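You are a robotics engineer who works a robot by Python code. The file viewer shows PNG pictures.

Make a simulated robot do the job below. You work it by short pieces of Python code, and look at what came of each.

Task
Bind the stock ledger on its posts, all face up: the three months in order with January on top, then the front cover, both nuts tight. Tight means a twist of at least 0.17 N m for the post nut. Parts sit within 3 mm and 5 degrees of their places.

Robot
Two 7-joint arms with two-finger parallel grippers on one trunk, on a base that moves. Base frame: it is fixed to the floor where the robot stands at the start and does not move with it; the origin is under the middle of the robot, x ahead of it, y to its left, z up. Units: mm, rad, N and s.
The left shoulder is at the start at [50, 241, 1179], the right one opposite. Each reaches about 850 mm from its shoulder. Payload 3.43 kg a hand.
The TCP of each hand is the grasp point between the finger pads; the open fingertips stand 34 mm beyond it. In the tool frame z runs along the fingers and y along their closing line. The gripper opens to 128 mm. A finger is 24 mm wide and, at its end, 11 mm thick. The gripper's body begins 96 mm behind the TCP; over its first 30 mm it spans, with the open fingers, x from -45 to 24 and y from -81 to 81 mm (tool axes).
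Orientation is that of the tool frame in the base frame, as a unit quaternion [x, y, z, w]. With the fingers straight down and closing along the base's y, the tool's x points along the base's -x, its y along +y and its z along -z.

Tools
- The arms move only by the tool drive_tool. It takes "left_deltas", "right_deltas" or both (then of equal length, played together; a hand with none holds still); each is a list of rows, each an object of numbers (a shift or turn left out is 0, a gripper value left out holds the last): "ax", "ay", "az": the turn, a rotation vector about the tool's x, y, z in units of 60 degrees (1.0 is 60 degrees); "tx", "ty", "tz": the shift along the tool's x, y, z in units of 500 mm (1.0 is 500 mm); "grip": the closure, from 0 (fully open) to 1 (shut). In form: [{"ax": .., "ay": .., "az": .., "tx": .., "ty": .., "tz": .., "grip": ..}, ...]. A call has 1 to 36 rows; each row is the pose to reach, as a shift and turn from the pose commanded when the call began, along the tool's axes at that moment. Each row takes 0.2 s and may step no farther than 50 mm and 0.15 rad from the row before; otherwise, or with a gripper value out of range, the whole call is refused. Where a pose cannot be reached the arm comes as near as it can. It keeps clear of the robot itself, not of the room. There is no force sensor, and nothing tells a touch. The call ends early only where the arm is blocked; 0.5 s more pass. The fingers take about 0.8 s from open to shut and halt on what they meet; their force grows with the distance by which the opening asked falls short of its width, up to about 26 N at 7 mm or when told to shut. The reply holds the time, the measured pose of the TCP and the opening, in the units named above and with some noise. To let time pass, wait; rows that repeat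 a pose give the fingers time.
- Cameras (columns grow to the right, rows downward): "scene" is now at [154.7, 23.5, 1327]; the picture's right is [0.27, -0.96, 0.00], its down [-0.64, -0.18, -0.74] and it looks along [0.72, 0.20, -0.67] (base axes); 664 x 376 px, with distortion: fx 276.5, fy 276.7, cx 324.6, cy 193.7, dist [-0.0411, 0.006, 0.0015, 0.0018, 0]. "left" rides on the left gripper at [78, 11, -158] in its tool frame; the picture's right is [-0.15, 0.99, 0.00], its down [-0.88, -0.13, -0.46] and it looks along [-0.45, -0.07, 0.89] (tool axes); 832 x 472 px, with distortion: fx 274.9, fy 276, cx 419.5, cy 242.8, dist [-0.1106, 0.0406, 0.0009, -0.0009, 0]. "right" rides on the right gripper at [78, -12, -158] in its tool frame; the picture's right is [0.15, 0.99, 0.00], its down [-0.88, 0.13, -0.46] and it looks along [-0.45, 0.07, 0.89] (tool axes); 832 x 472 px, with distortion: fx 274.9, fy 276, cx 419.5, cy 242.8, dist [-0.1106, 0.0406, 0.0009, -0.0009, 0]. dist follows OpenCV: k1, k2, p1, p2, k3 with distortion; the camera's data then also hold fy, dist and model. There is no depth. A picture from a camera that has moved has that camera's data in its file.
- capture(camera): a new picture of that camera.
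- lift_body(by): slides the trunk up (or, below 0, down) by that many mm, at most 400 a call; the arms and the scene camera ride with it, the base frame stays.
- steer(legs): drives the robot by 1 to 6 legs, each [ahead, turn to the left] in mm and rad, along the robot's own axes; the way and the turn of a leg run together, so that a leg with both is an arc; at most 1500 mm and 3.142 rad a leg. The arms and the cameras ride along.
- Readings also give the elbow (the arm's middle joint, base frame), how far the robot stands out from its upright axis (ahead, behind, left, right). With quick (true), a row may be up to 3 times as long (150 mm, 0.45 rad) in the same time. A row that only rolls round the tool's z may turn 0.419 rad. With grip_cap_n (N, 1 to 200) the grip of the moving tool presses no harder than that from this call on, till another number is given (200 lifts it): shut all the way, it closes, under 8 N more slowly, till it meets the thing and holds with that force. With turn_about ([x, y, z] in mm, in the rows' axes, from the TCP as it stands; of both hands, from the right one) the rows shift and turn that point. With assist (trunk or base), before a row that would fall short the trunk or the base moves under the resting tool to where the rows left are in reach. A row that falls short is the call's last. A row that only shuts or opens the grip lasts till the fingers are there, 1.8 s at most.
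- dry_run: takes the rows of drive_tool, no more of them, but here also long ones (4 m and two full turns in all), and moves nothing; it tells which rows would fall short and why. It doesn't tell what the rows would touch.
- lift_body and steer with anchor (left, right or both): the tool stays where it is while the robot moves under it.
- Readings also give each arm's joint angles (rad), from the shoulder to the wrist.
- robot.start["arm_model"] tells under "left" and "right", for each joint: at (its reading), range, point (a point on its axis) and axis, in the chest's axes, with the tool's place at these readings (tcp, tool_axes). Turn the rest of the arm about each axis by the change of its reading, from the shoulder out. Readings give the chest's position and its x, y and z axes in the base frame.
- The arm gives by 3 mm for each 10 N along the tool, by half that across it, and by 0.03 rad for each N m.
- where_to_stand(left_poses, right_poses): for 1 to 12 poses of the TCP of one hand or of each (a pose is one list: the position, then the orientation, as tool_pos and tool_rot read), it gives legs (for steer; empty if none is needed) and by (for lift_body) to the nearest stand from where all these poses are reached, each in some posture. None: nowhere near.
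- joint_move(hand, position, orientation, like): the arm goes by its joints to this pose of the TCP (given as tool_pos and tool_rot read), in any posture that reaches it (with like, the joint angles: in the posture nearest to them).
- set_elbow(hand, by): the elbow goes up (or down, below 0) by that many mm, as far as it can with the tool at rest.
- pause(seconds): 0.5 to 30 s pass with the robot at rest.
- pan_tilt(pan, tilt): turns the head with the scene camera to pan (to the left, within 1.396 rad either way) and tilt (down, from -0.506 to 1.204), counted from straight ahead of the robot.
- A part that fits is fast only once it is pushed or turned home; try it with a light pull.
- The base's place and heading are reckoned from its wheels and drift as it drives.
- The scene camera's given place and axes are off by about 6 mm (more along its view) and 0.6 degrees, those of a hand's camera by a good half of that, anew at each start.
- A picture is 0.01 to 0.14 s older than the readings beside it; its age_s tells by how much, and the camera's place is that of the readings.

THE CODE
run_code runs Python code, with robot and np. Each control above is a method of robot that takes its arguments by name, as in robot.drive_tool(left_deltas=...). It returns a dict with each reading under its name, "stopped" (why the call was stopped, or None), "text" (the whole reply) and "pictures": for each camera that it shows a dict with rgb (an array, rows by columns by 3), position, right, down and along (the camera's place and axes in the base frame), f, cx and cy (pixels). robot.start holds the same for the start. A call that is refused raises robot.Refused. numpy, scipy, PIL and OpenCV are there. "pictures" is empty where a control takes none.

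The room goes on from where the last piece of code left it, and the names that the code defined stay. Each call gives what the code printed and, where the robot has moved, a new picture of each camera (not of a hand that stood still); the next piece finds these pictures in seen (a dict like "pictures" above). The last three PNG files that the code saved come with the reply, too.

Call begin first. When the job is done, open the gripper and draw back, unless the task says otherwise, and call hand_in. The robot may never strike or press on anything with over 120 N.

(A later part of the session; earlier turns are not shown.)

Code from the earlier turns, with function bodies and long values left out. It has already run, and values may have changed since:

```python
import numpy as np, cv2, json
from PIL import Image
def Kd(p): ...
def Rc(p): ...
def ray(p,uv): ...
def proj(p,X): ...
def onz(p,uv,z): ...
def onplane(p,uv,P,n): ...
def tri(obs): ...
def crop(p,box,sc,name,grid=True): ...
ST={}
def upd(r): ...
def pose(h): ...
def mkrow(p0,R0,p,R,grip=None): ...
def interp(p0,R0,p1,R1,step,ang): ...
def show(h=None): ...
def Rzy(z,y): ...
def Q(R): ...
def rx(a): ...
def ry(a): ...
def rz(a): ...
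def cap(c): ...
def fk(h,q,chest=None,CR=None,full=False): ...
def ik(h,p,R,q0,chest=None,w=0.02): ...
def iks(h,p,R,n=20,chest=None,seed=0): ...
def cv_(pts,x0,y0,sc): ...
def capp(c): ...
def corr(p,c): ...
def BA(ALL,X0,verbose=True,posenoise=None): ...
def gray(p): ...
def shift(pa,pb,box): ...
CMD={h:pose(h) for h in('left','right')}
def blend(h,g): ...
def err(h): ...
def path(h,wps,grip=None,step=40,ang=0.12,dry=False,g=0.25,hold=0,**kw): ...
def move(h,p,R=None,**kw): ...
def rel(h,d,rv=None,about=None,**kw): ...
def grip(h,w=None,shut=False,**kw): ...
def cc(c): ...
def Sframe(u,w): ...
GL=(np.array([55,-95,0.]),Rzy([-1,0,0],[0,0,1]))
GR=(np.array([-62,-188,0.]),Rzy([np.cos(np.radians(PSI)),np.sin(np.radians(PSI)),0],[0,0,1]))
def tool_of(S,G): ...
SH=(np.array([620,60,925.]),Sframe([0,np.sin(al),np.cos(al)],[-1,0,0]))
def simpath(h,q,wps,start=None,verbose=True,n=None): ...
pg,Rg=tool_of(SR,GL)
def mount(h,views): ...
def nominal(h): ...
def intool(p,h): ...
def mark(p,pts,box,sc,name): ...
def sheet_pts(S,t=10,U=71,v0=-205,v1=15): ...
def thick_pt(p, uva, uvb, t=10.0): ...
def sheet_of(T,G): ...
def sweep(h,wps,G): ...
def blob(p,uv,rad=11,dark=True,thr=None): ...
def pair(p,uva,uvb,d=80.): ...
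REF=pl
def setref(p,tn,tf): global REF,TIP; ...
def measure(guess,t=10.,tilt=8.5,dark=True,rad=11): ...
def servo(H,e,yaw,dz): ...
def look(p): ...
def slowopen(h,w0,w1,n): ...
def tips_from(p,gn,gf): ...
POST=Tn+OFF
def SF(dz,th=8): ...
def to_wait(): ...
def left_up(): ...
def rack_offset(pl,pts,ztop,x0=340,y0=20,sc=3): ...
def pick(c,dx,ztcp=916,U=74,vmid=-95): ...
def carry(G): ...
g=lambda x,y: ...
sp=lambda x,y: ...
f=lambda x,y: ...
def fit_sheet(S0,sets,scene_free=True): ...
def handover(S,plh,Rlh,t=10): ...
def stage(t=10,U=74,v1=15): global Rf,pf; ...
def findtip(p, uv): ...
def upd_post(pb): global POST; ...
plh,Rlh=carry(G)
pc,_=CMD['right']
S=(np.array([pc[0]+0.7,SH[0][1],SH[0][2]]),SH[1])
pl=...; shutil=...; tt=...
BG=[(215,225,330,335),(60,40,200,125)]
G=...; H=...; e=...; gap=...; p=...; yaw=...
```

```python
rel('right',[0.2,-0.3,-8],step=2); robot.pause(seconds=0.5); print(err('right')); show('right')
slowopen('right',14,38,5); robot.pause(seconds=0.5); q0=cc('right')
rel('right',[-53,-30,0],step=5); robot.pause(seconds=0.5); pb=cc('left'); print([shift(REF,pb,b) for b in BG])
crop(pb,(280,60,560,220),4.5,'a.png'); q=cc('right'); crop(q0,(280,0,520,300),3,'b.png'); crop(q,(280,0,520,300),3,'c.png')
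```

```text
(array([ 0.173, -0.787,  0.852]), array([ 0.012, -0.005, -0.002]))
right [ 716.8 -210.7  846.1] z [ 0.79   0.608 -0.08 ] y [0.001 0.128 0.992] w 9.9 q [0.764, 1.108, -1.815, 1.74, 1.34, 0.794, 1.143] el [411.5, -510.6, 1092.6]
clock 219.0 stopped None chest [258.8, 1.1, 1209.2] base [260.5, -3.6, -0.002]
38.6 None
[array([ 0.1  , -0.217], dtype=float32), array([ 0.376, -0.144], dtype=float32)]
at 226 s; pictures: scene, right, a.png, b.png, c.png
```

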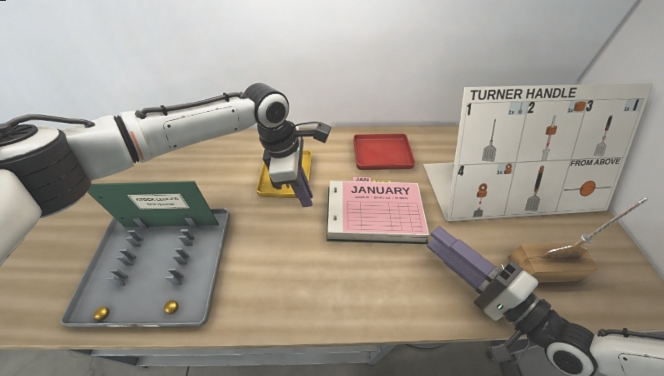

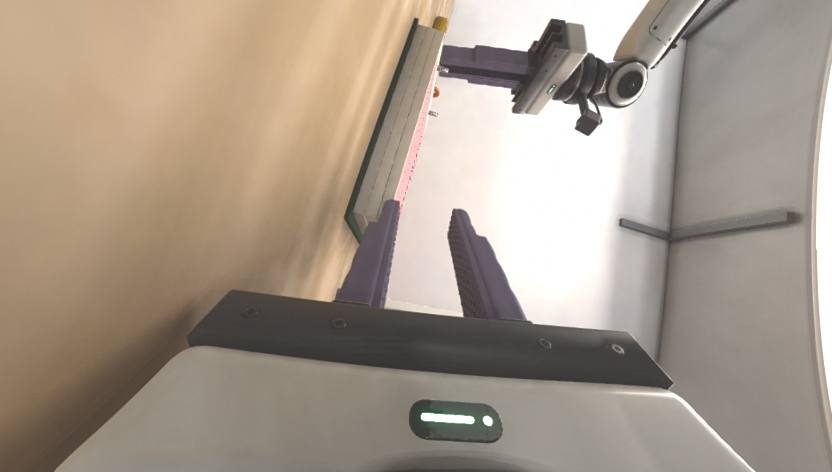

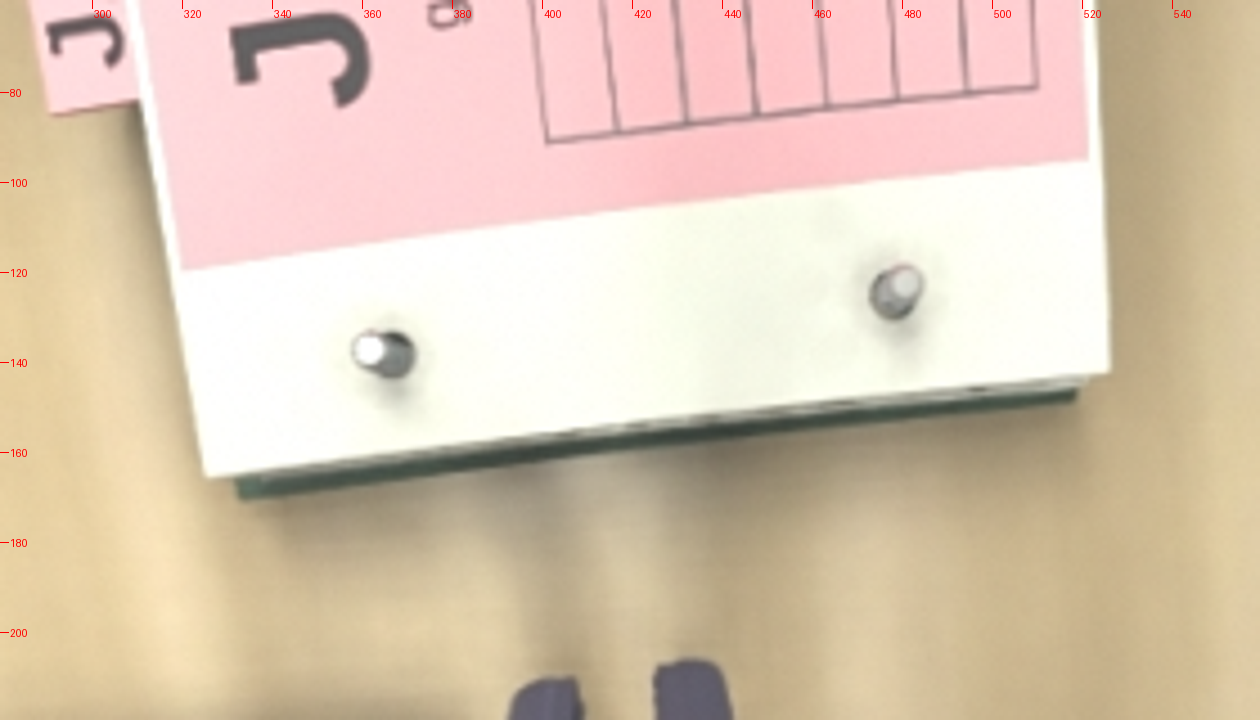

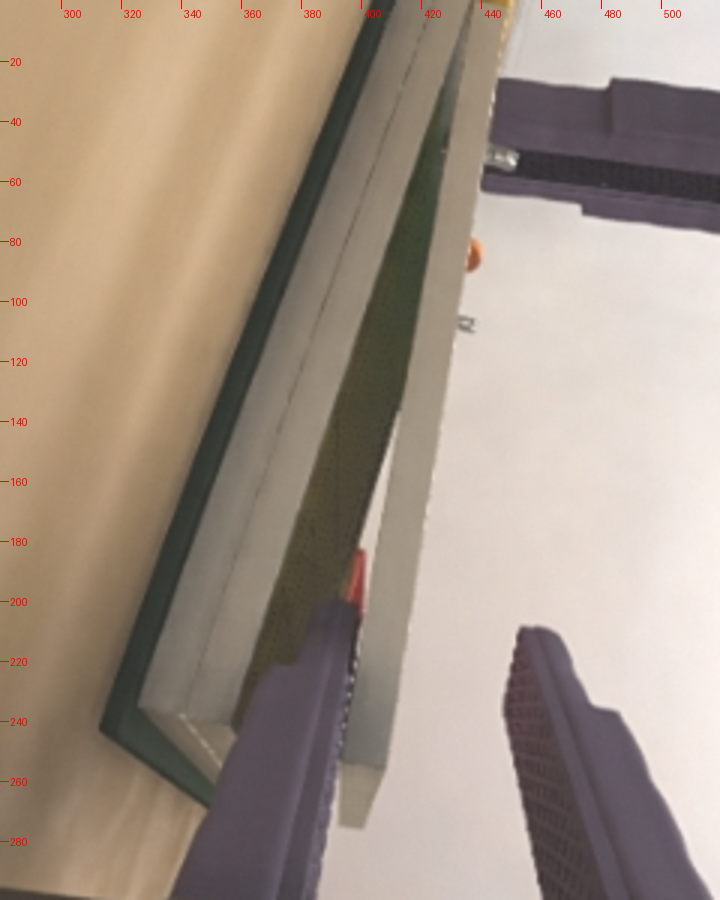

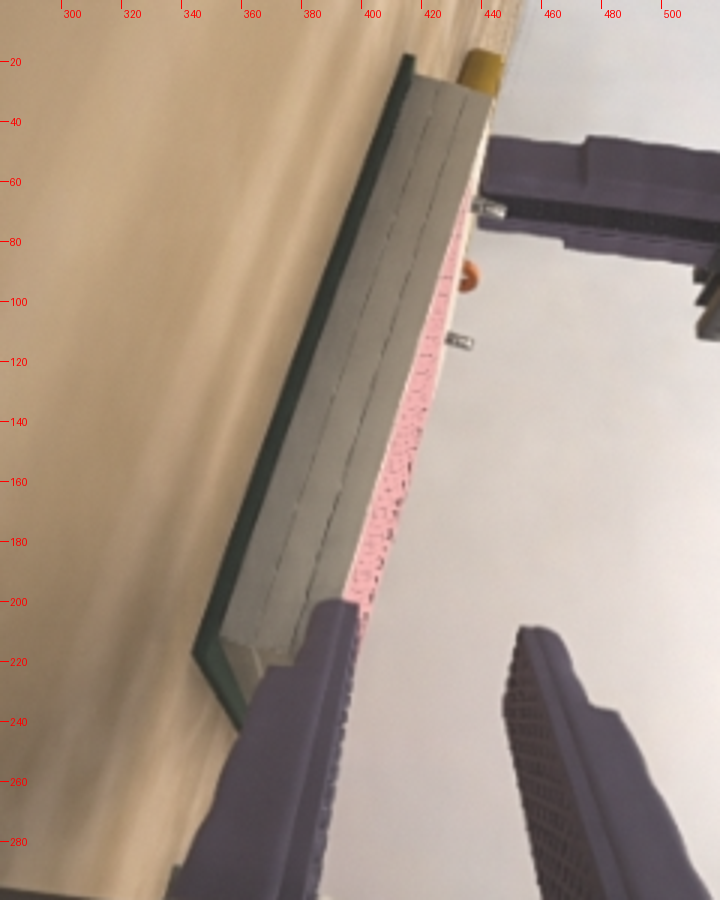

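```python
upd_post(pb)
left_up()
pgC=np.array([749.,369,926.])
move('left',[pgC[0],pgC[1]-60,1070],Rg,grip=1-32/128)
move('left',pgC+[0,0,75],Rg); show('left')
to_wait()
pl=cc('left'); crop(pl,(340,20,500,330),3,'a.png'); crop(pl,(380,45,420,85),12,'b.png'); crop(pl,(410,290,450,330),12,'c.png')
```

```text
[(array([480.312, 122.812]), np.float32(41.49782)), (array([362.188, 137.438]), np.float32(76.61495))]
moved [[ 0.182  0.136  0.   ]
 [-0.253  0.042  0.   ]] [[750.602 -22.527 827.64 ]
 [828.689 -24.863 827.211]]
left [751.1 369.  999.9] z [ 0.001 -0.001 -1.   ] y [-1.    -0.028 -0.001] w 32.0 q [1.613, 1.052, -1.543, 1.562, 1.593, -1.635, 2.114] el [480.5, 498.9, 1213.8]
clock 230.1 stopped None chest [259.3, 0.1, 1208.4] base [260.5, -3.6, -0.002]
right [ 616.8 -136.2 1107.9] z [ 0.001  0.941 -0.339] y [-1.    -0.001 -0.006] w 39.4 q [2.007, 1.372, -2.128, 2.133, -0.326, 0.829, 1.676] el [381.4, -541.3, 1233.2]
clock 236.0 stopped None chest [258.3, -0.1, 1208.1] base [260.5, -3.6, -0.002]
at 236 s; pictures: scene, right, left, a.png, b.png, c.png
```

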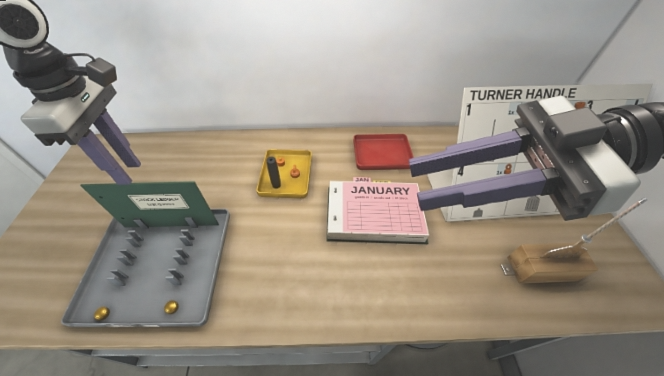

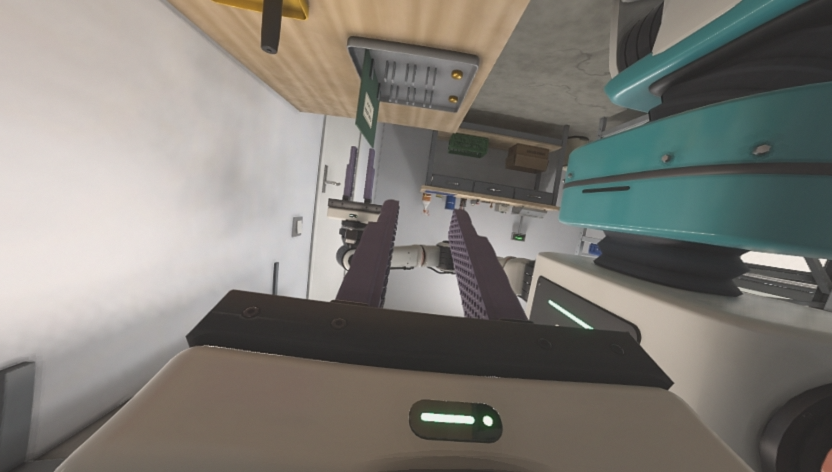

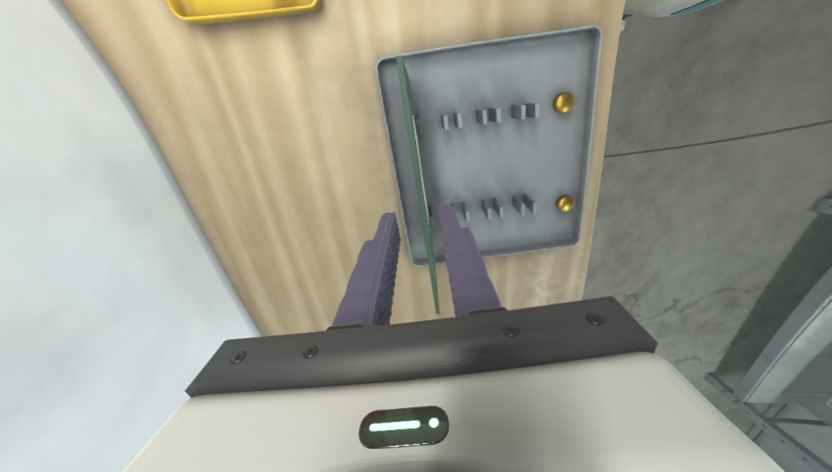

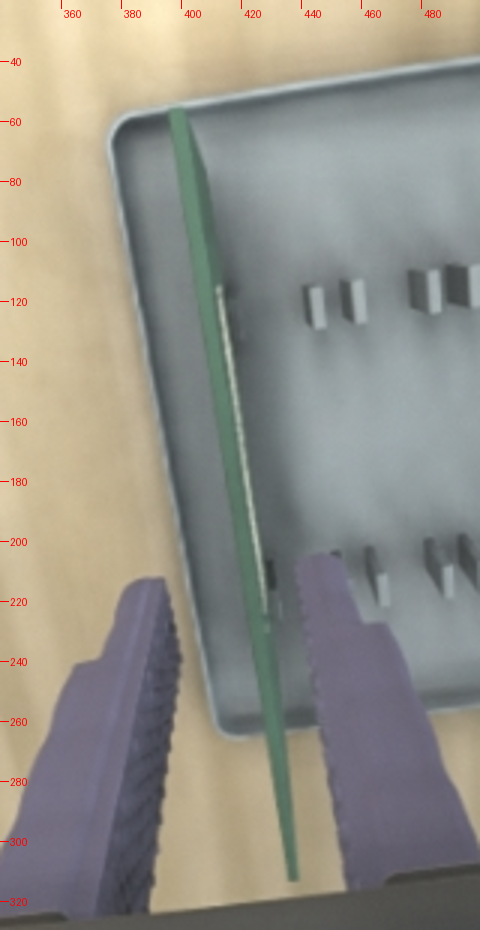

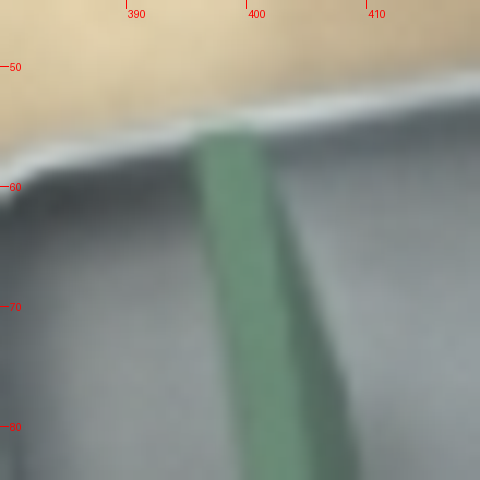

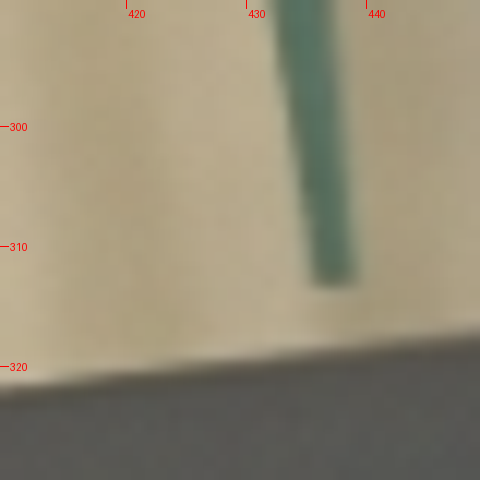

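```python
c,yw=rack_offset(pl,dict(Rb=(168,109),Rf=(186,106),Lb=(288,882),Lf=(300,881)),939)
p,R=CMD['left']; dx=0
tgt=p+R@[dx,c[1],0]; move('left',tgt,R,g=0,step=10)
tgt[2]=922; move('left',tgt,R,g=0,step=20); show('left'); a=cc('left')
grip('left',shut=True); robot.pause(seconds=0.7); b=cc('left')
rel('left',[0,0,15],step=5); d=cc('left')
rel('left',[0,0,30],step=5); e_=cc('left'); show('left')
Image.fromarray(np.hstack([q['rgb'][:330,350:480] for q in(a,b,d,e_)])).resize((1300,825),Image.BICUBIC).save('a.png')
G=(np.array([78+c[2]-(p[2]-922),-96+(c[0]-dx),0.]),GL[1]); print(G[0])
```

```text
{'Rb': array([115.255,   0.874,  61.725]), 'Rf': array([115.228,   5.087,  61.725]), 'Lb': array([-115.013,    0.443,   61.725]), 'Lf': array([-115.209,    4.634,   61.725])}
centre [ 0.065  2.759 61.725] yaw 0.0019189903294328276 len 230.35308926118702
left [744.3 368.1 920.4] z [-0.001  0.001 -1.   ] y [-1.    -0.031  0.001] w 32.0 q [1.471, 1.065, -1.604, 1.588, 1.52, -1.452, 2.131] el [478.6, 502.1, 1195.2]
clock 237.6 stopped None chest [258.2, -0.0, 1208.1] base [260.5, -3.6, -0.002]
left grip width 3.5 None
left [745.2 369.1 969. ] z [ 0.001 -0.001 -1.   ] y [-0.999 -0.037 -0.001] w 3.3 q [1.545, 1.073, -1.55, 1.599, 1.559, -1.569, 2.136] el [476.0, 504.0, 1205.4]
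clock 241.7 stopped None chest [258.3, -0.0, 1208.1] base [260.5, -3.6, -0.002]
[ 61.    -95.935   0.   ]
at 242 s; pictures: scene, left, a.png
```

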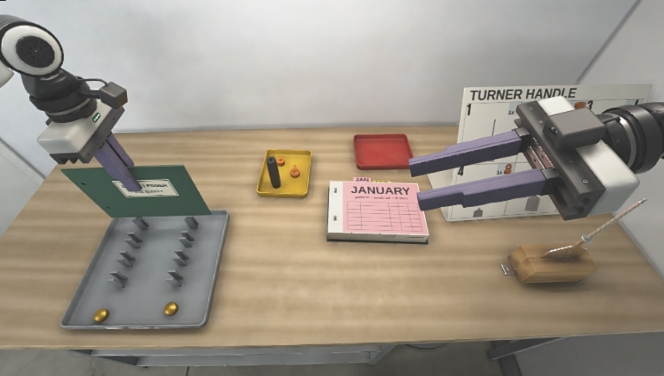

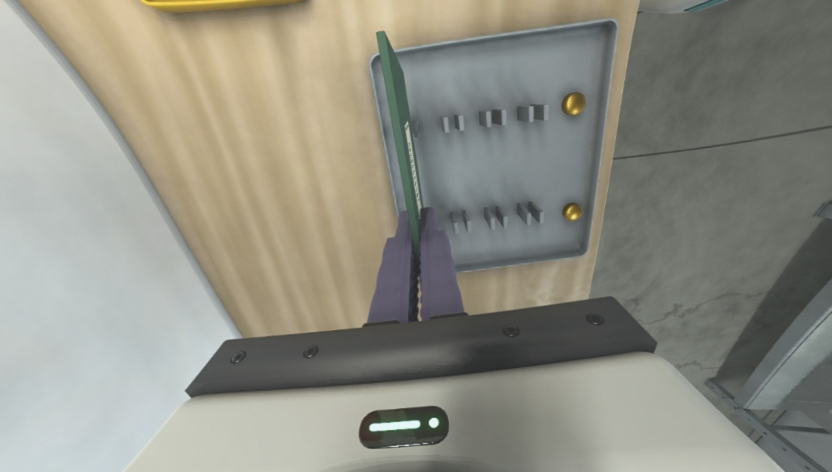

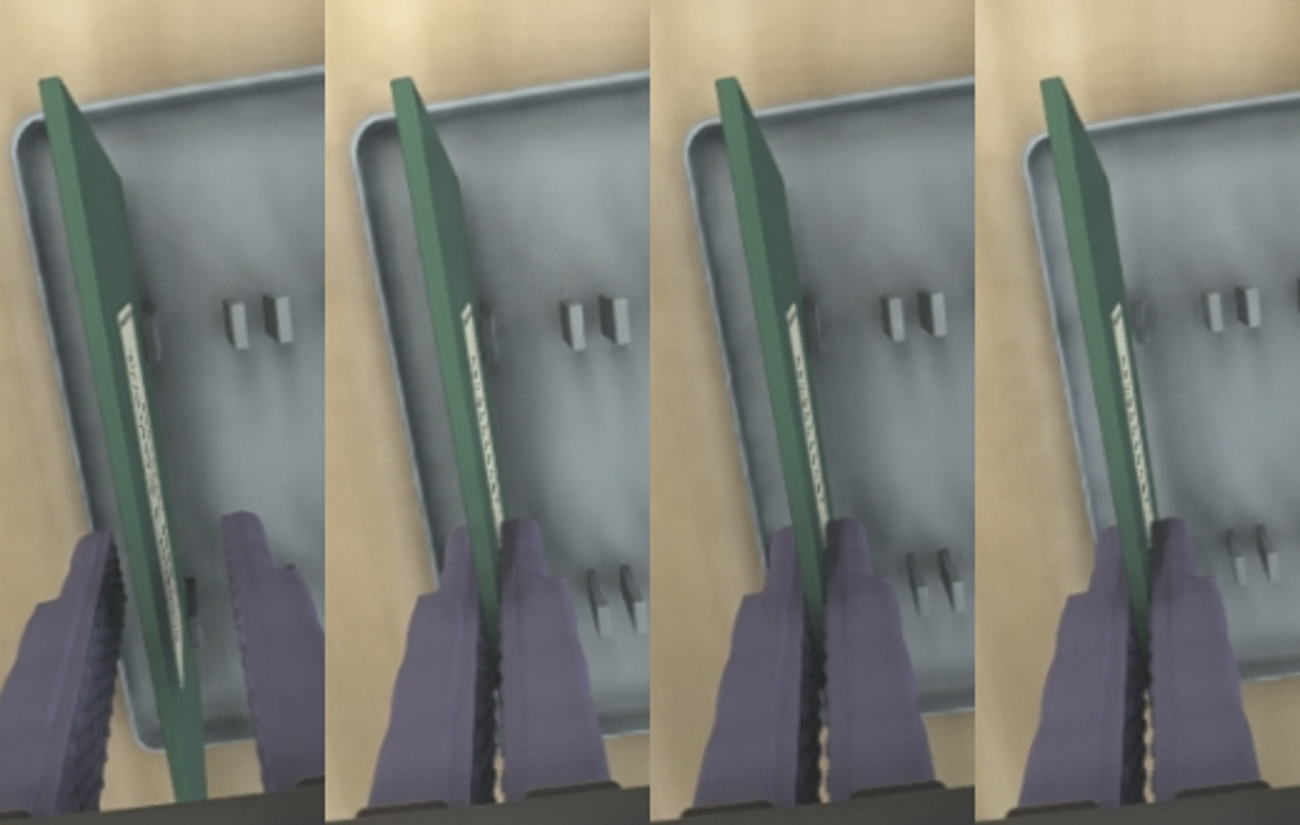

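```python
plh,Rlh=carry(G); pr=cc('right'); ps=cc('scene'); show()
cp=sheet_pts(SH,t=4,U=79,v0=-212,v1=18)
mark(pr,cp,(300,0,540,330),3,'a.png'); mark(ps,cp,(220,120,480,280),4,'b.png')
```

```text
every row is in reach
(array([-0.9  , -0.532, -1.359]), array([ 0.003, -0.003,  0.005])) (array([-2.3  , -2.072,  1.344]), array([ 0.004, -0.003,  0.002]))
left [ 618.8   84.3 1034.2] z [ 0.005 -0.938 -0.347] y [-1.    -0.004 -0.004] w 3.3 q [1.147, 1.244, -1.412, 2.147, 2.485, -0.67, 1.815] el [418.3, 526.3, 1159.9]
right [ 617.1 -105.1 1095.5] z [-0.001  0.941 -0.337] y [-1.    -0.003 -0.006] w 39.4 q [1.957, 1.279, -2.11, 2.159, -0.298, 0.71, 1.658] el [409.1, -533.6, 1235.1]
clock 247.3 stopped None chest [259.0, -0.3, 1204.9] base [260.5, -3.6, -0.002]
at 247 s; pictures: scene, right, left, a.png, b.png
```

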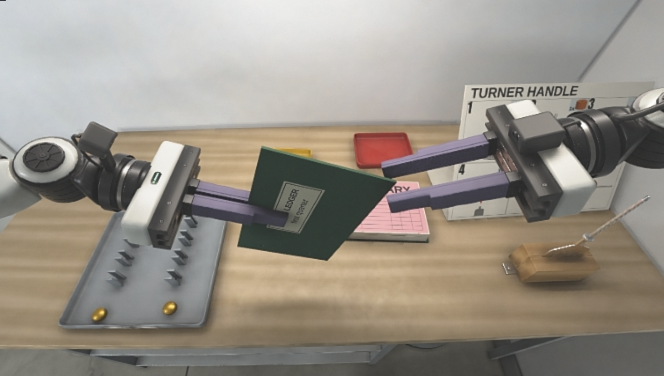

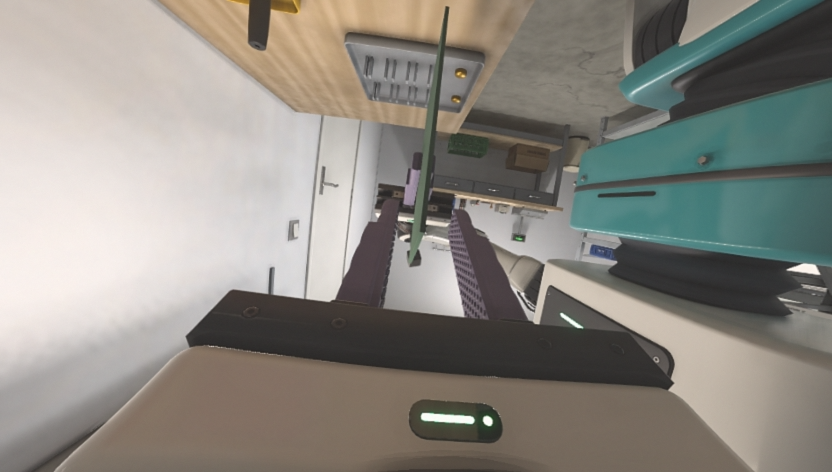

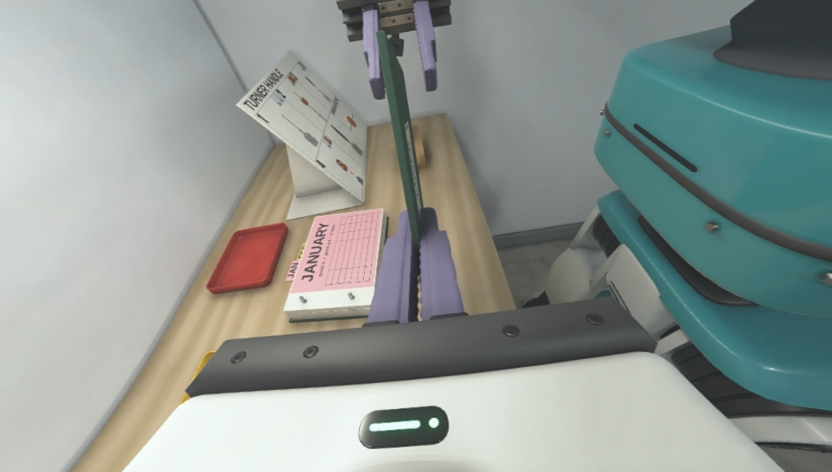

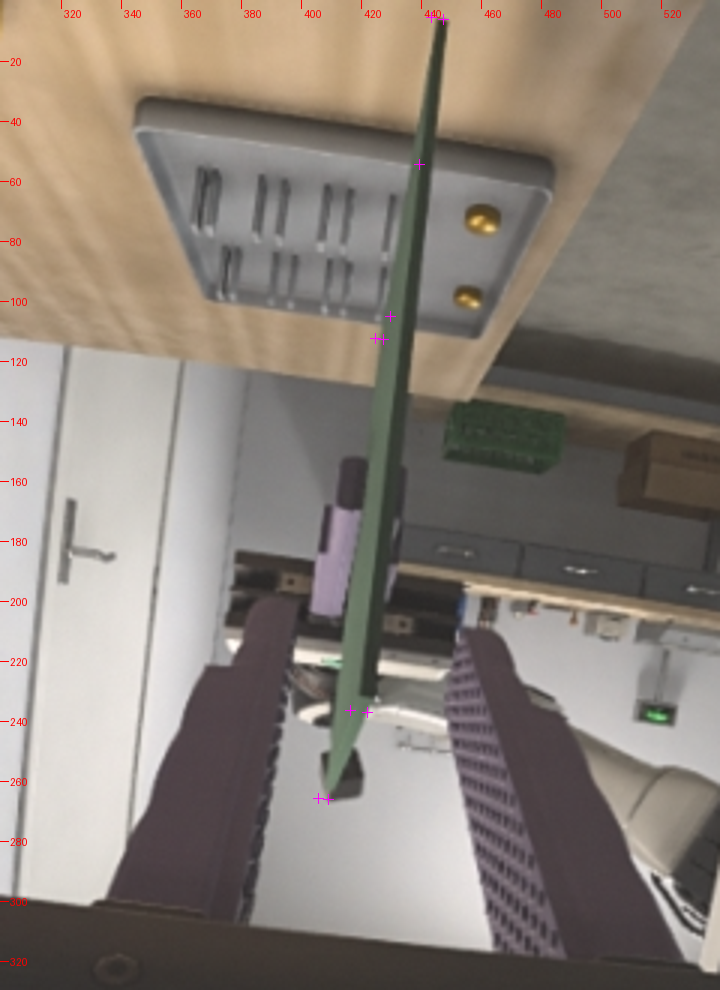

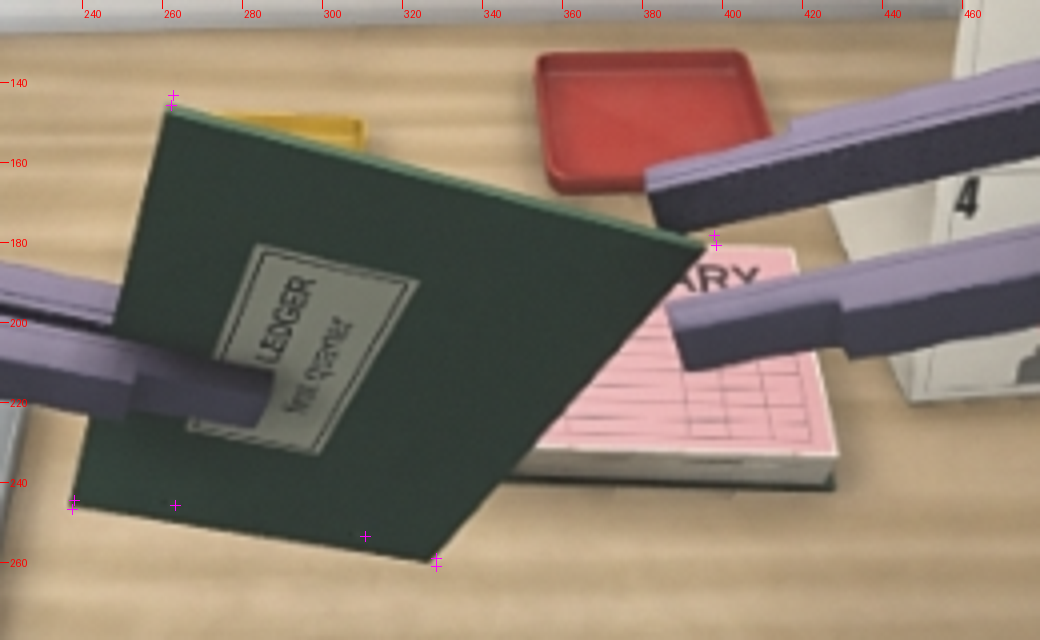

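```python
pt=intool(pr,'right'); pc,Rcm=CMD['right']; E=(cp-pc)@Rcm; o=pt['position']; ys=[]
for uv,i in (((368,696),0),((441,20),2),((331,790),4)):
    P=o+ray(pt,f(*uv))[1]*np.linalg.norm(E[i]-o); ys.append(P[1]); print(P,E[i])
GRs=GR; GR=(np.array([-66,-192,0.]),GRs[1])
S=(np.array([pc[0]-ys[0],SH[0][1],SH[0][2]]),SH[1])
handover(S,plh,Rlh,t=4)
if abs(ST['right_grip_width']-4)<1.5:
    shutil.copy('a.png','b.png')
    pl=stage(); tt=[findtip(pl,uv) for uv in proj(pl,POST)]; print(tt)
```

```text
[-2.594 -0.543 18.764] [-7.535 -2.741 16.589]
[170.087  -0.484 163.767] [168.85   -2.499 164.198]
[-103.627   -0.161  140.926] [-108.935   -2.928  137.758]
target in right tool [-0.543 -0.553 39.395]
right grip width 3.7 None
left grip width 45.0 None
left [ 679.   290.4 1080.3] z [ 0.002 -0.344 -0.939] y [-1.    -0.004 -0.001] w 45.0 q [1.532, 1.21, -1.208, 1.838, 1.923, -1.67, 2.274] el [439.6, 523.7, 1204.9]
right [ 618.9  -70.6 1083.6] z [ 0.001  0.94  -0.341] y [-1.    -0.001 -0.004] w 3.7 q [1.895, 1.178, -2.091, 2.183, -0.279, 0.579, 1.641] el [438.0, -522.1, 1240.5]
clock 253.7 stopped None chest [259.0, -0.4, 1204.9] base [260.5, -3.6, -0.002]
every row is in reach
left [796.8  50.3 849. ] z [-0.    -0.211 -0.977] y [-1.     0.003 -0.   ] w 11.9 q [1.307, 0.328, -1.557, 1.215, 1.497, -1.253, 2.442] el [603.0, 320.9, 1131.3]
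right [ 718.9 -233.2  883. ] z [ 0.784  0.614 -0.09 ] y [0.006 0.138 0.99 ] w 3.7 q [0.904, 1.232, -1.89, 1.836, 1.312, 0.744, 1.211] el [399.8, -528.9, 1126.4]
clock 263.2 stopped None chest [259.6, 0.6, 1206.5] base [260.5, -3.6, -0.002]
(array([-2.4  ,  0.225,  0.75 ]), array([-0.002, -0.   , -0.002])) (array([ 0.708,  0.426, -0.76 ]), array([ 0.   ,  0.001, -0.   ]))
[(array([472.188, 123.438]), np.float32(16.370657)), (array([358.812, 141.312]), np.float32(14.942993))]
at 264 s; pictures: scene, right, left, b.png, a.png
```

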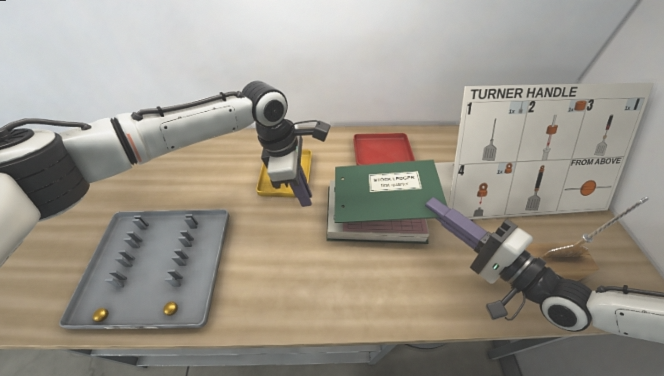

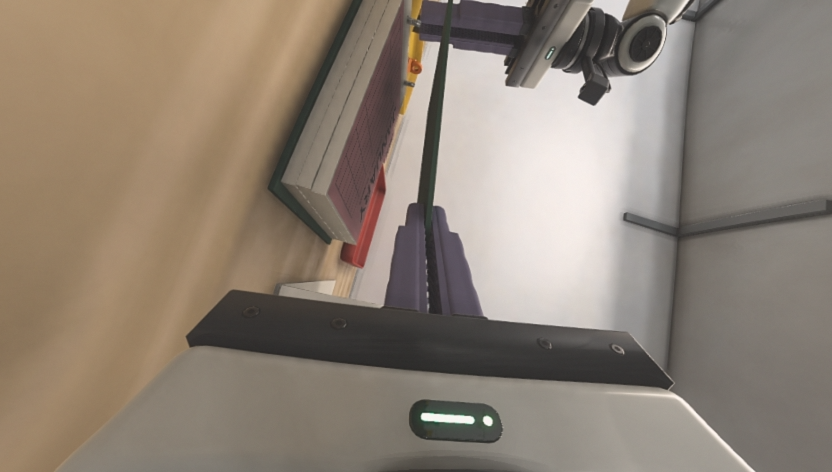

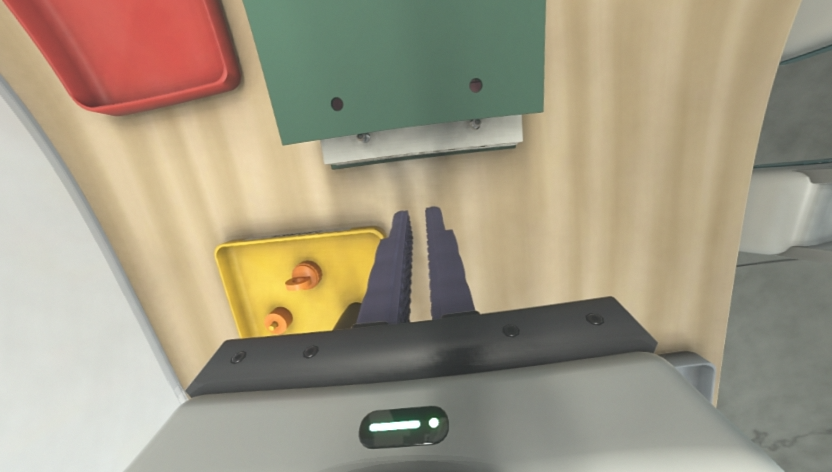

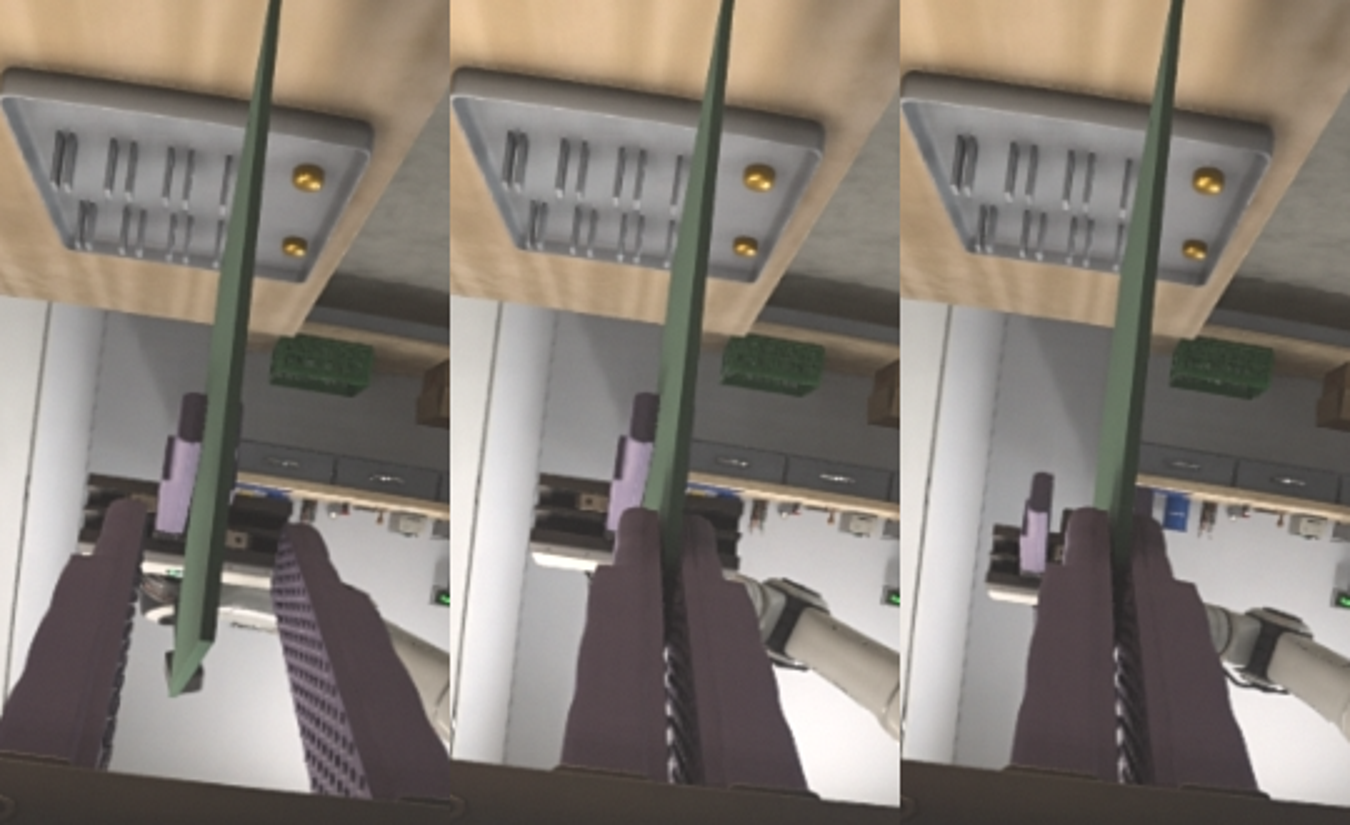

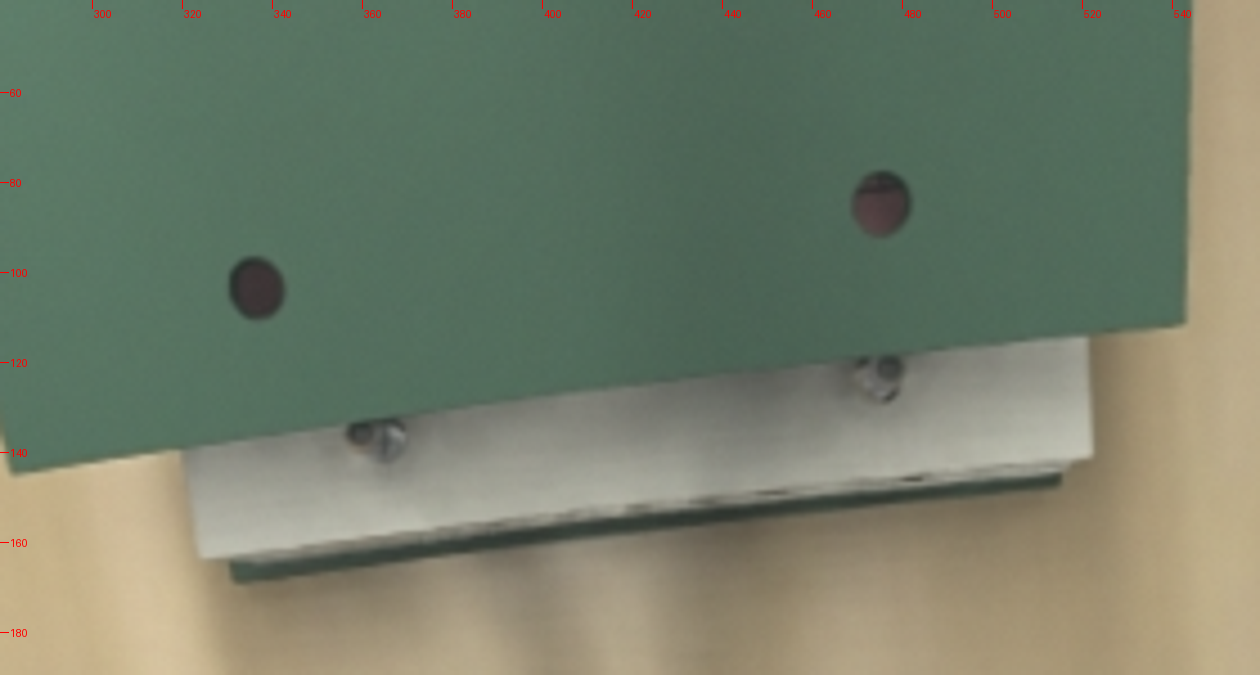

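```python
rel('right',[-3,-12,3],step=6); robot.pause(seconds=0.5); pl=cc('left')
tt=[findtip(pl,uv) for uv in ((477,121.5),(359.7,136))]; print(tt)
blob_gray=blob
def blob(p,uv,rad=11,dark=True,thr=None):
    u,v=int(round(uv[0])),int(round(uv[1])); w=p['rgb'][v-rad:v+rad+1,u-rad:u+rad+1].astype(np.float32); S=8
    w=cv2.resize(w,None,fx=S,fy=S,interpolation=cv2.INTER_CUBIC)
    b=np.median(np.vstack([w[0],w[-1],w[:,0],w[:,-1]]),0); d=np.linalg.norm(w-b,axis=2)
    m=(d>(thr or 24)).astype(np.uint8); m=cv2.morphologyEx(m,cv2.MORPH_CLOSE,np.ones((9,9),np.uint8))
    cs,_=cv2.findContours(m,cv2.RETR_EXTERNAL,cv2.CHAIN_APPROX_NONE)
    c=cv2.convexHull(max(cs,key=cv2.contourArea)); M=cv2.moments(c)
    return np.array([u-rad+(M['m10']/M['m00']+.5)/S-.5,v-rad+(M['m01']/M['m00']+.5)/S-.5]),2*np.sqrt(M['m00']/np.pi)/S
crop(pl,(280,40,560,190),4.5,'a.png')
```

```text
[(array([476.562, 121.688]), np.float32(50.86197)), (array([359.688, 136.062]), np.float32(108.627266))]
at 265 s; pictures: scene, right, a.png
```

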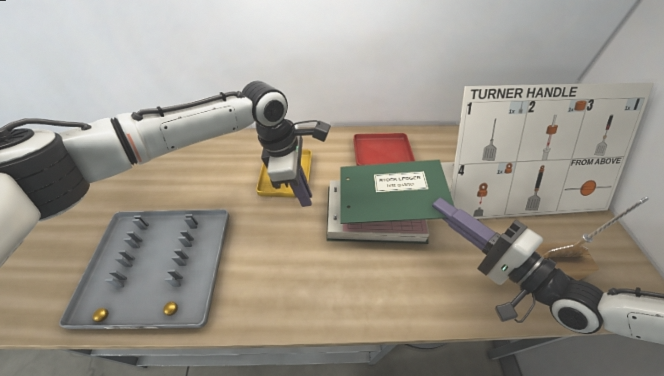

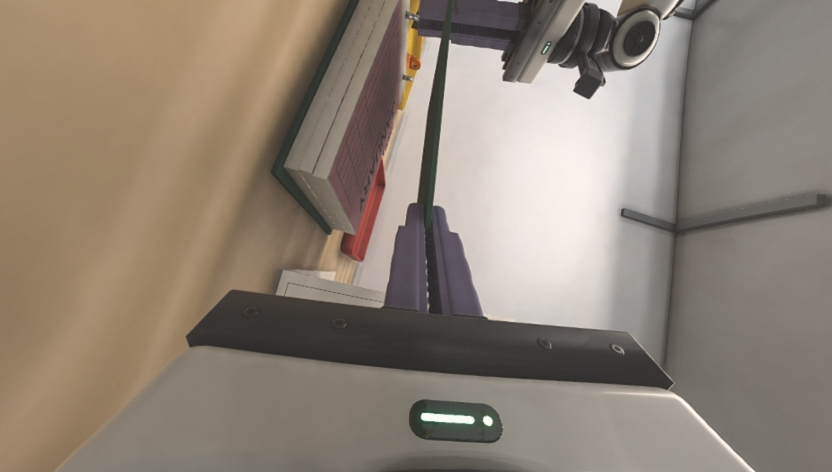

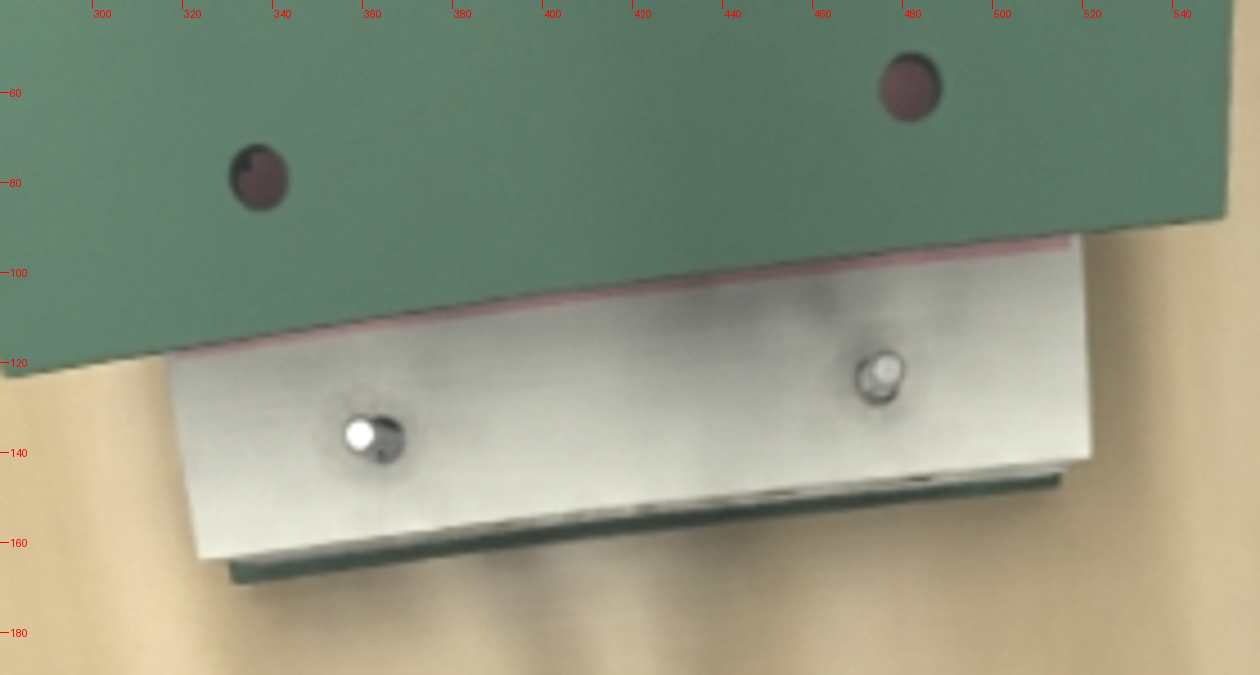

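```python
setref(pl,tt[0][0],tt[1][0])
H=pair(pl,(482,59),(337,79))
p,H,e,yaw,gap=measure(H,t=4)
G=servo(H,e,yaw,9-gap)
p,H,e,yaw,gap=measure(G,t=4)
G=servo(H,e,yaw,4-gap)
p,H,e,yaw,gap=measure(G,t=4)
look(p)
```

```text
tips [[748.474 -22.573 823.488]
 [828.437 -24.998 823.488]]
bg [array([-0.012, -0.016], dtype=float32), array([ 0.017, -0.001], dtype=float32)] dia 15.0 14.6 err mid [ 0.271 27.77 ] yaw -0.0037 gap 29.4
bg [array([-0.166, -0.041], dtype=float32), array([-0.032,  0.051], dtype=float32)] dia 12.4 12.4 err mid [ 0.272 -1.087] yaw -0.003 gap 7.6
bg [array([-0.117, -0.016], dtype=float32), array([0.043, 0.166], dtype=float32)] dia 12.4 12.2 err mid [-1.597  0.151] yaw 0.004 gap 3.7
at 268 s; pictures: scene, right, a.png, b.png
```

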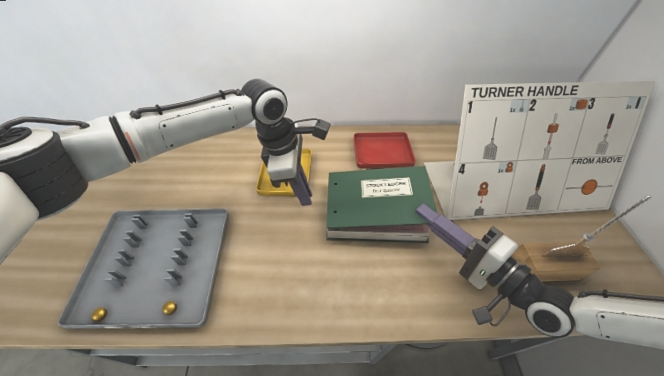

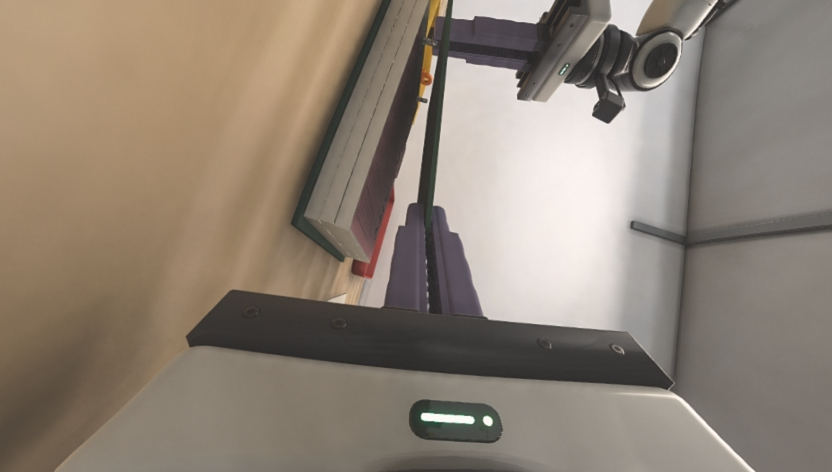

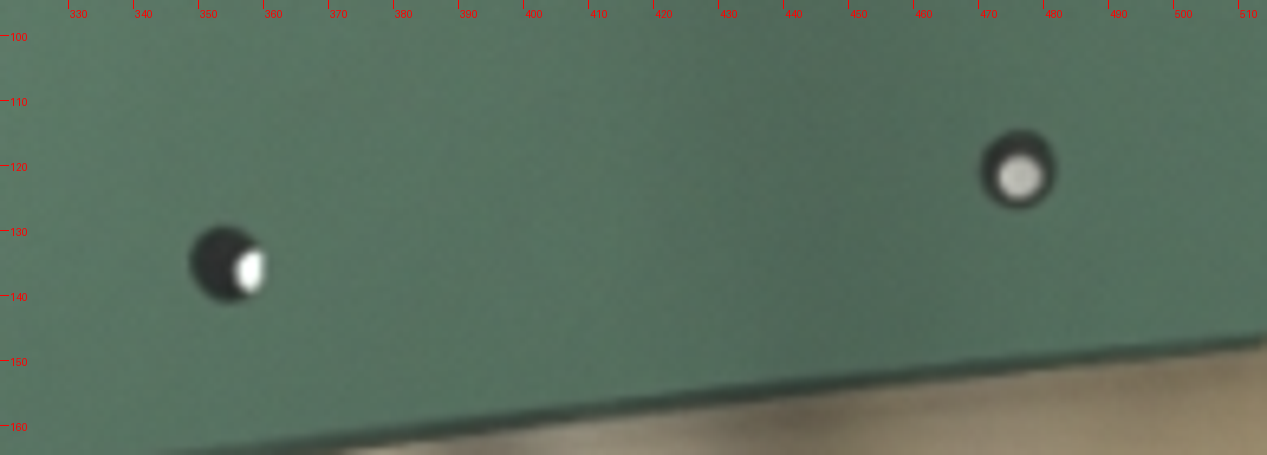

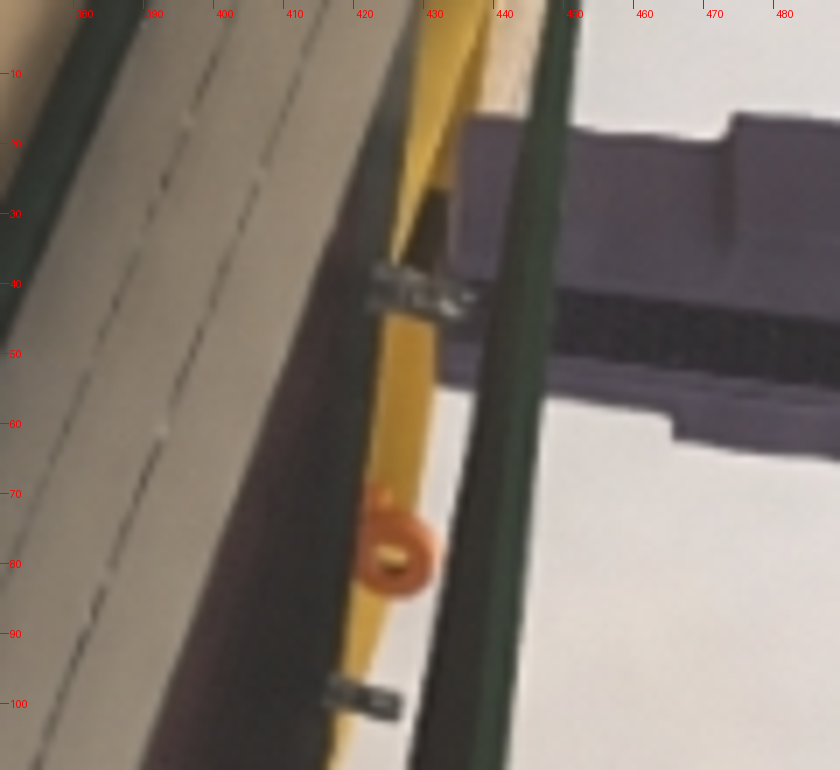

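```python
G=servo(H,e*[0.85,1,1],0,-1.0)
p,H,e,yaw,gap=measure(G,t=4)
if np.abs(e[:2]).max()<1.0:
    G=servo(H,e*0.7,0,-1.0)
    rel('right',[0,0,-7.5],step=2); robot.pause(seconds=0.5)
    p,H,e,yaw,gap=measure(G-[0,0,7.5],t=4)
look(p); print(err('right')); show('right')
```

```text
bg [array([-0.157,  0.02 ], dtype=float32), array([-0.012,  0.202], dtype=float32)] dia 12.1 12.0 err mid [0.315 0.247] yaw 0.0045 gap 2.6
bg [array([-0.15 , -0.028], dtype=float32), array([-0.025,  0.163], dtype=float32)] dia 11.7 11.5 err mid [-0.977  0.219] yaw 0.0028 gap -6.1
(array([-0.496,  0.827, -1.234]), array([-0.005,  0.003,  0.003]))
right [ 712.8 -217.3  852. ] z [ 0.786  0.61  -0.095] y [0.009 0.143 0.99 ] w 3.7 q [0.878, 1.145, -1.934, 1.787, 1.379, 0.803, 1.131] el [412.8, -513.7, 1105.9]
clock 270.9 stopped None chest [258.6, 0.5, 1203.9] base [260.5, -3.6, -0.002]
at 271 s; pictures: scene, right, a.png, b.png
```

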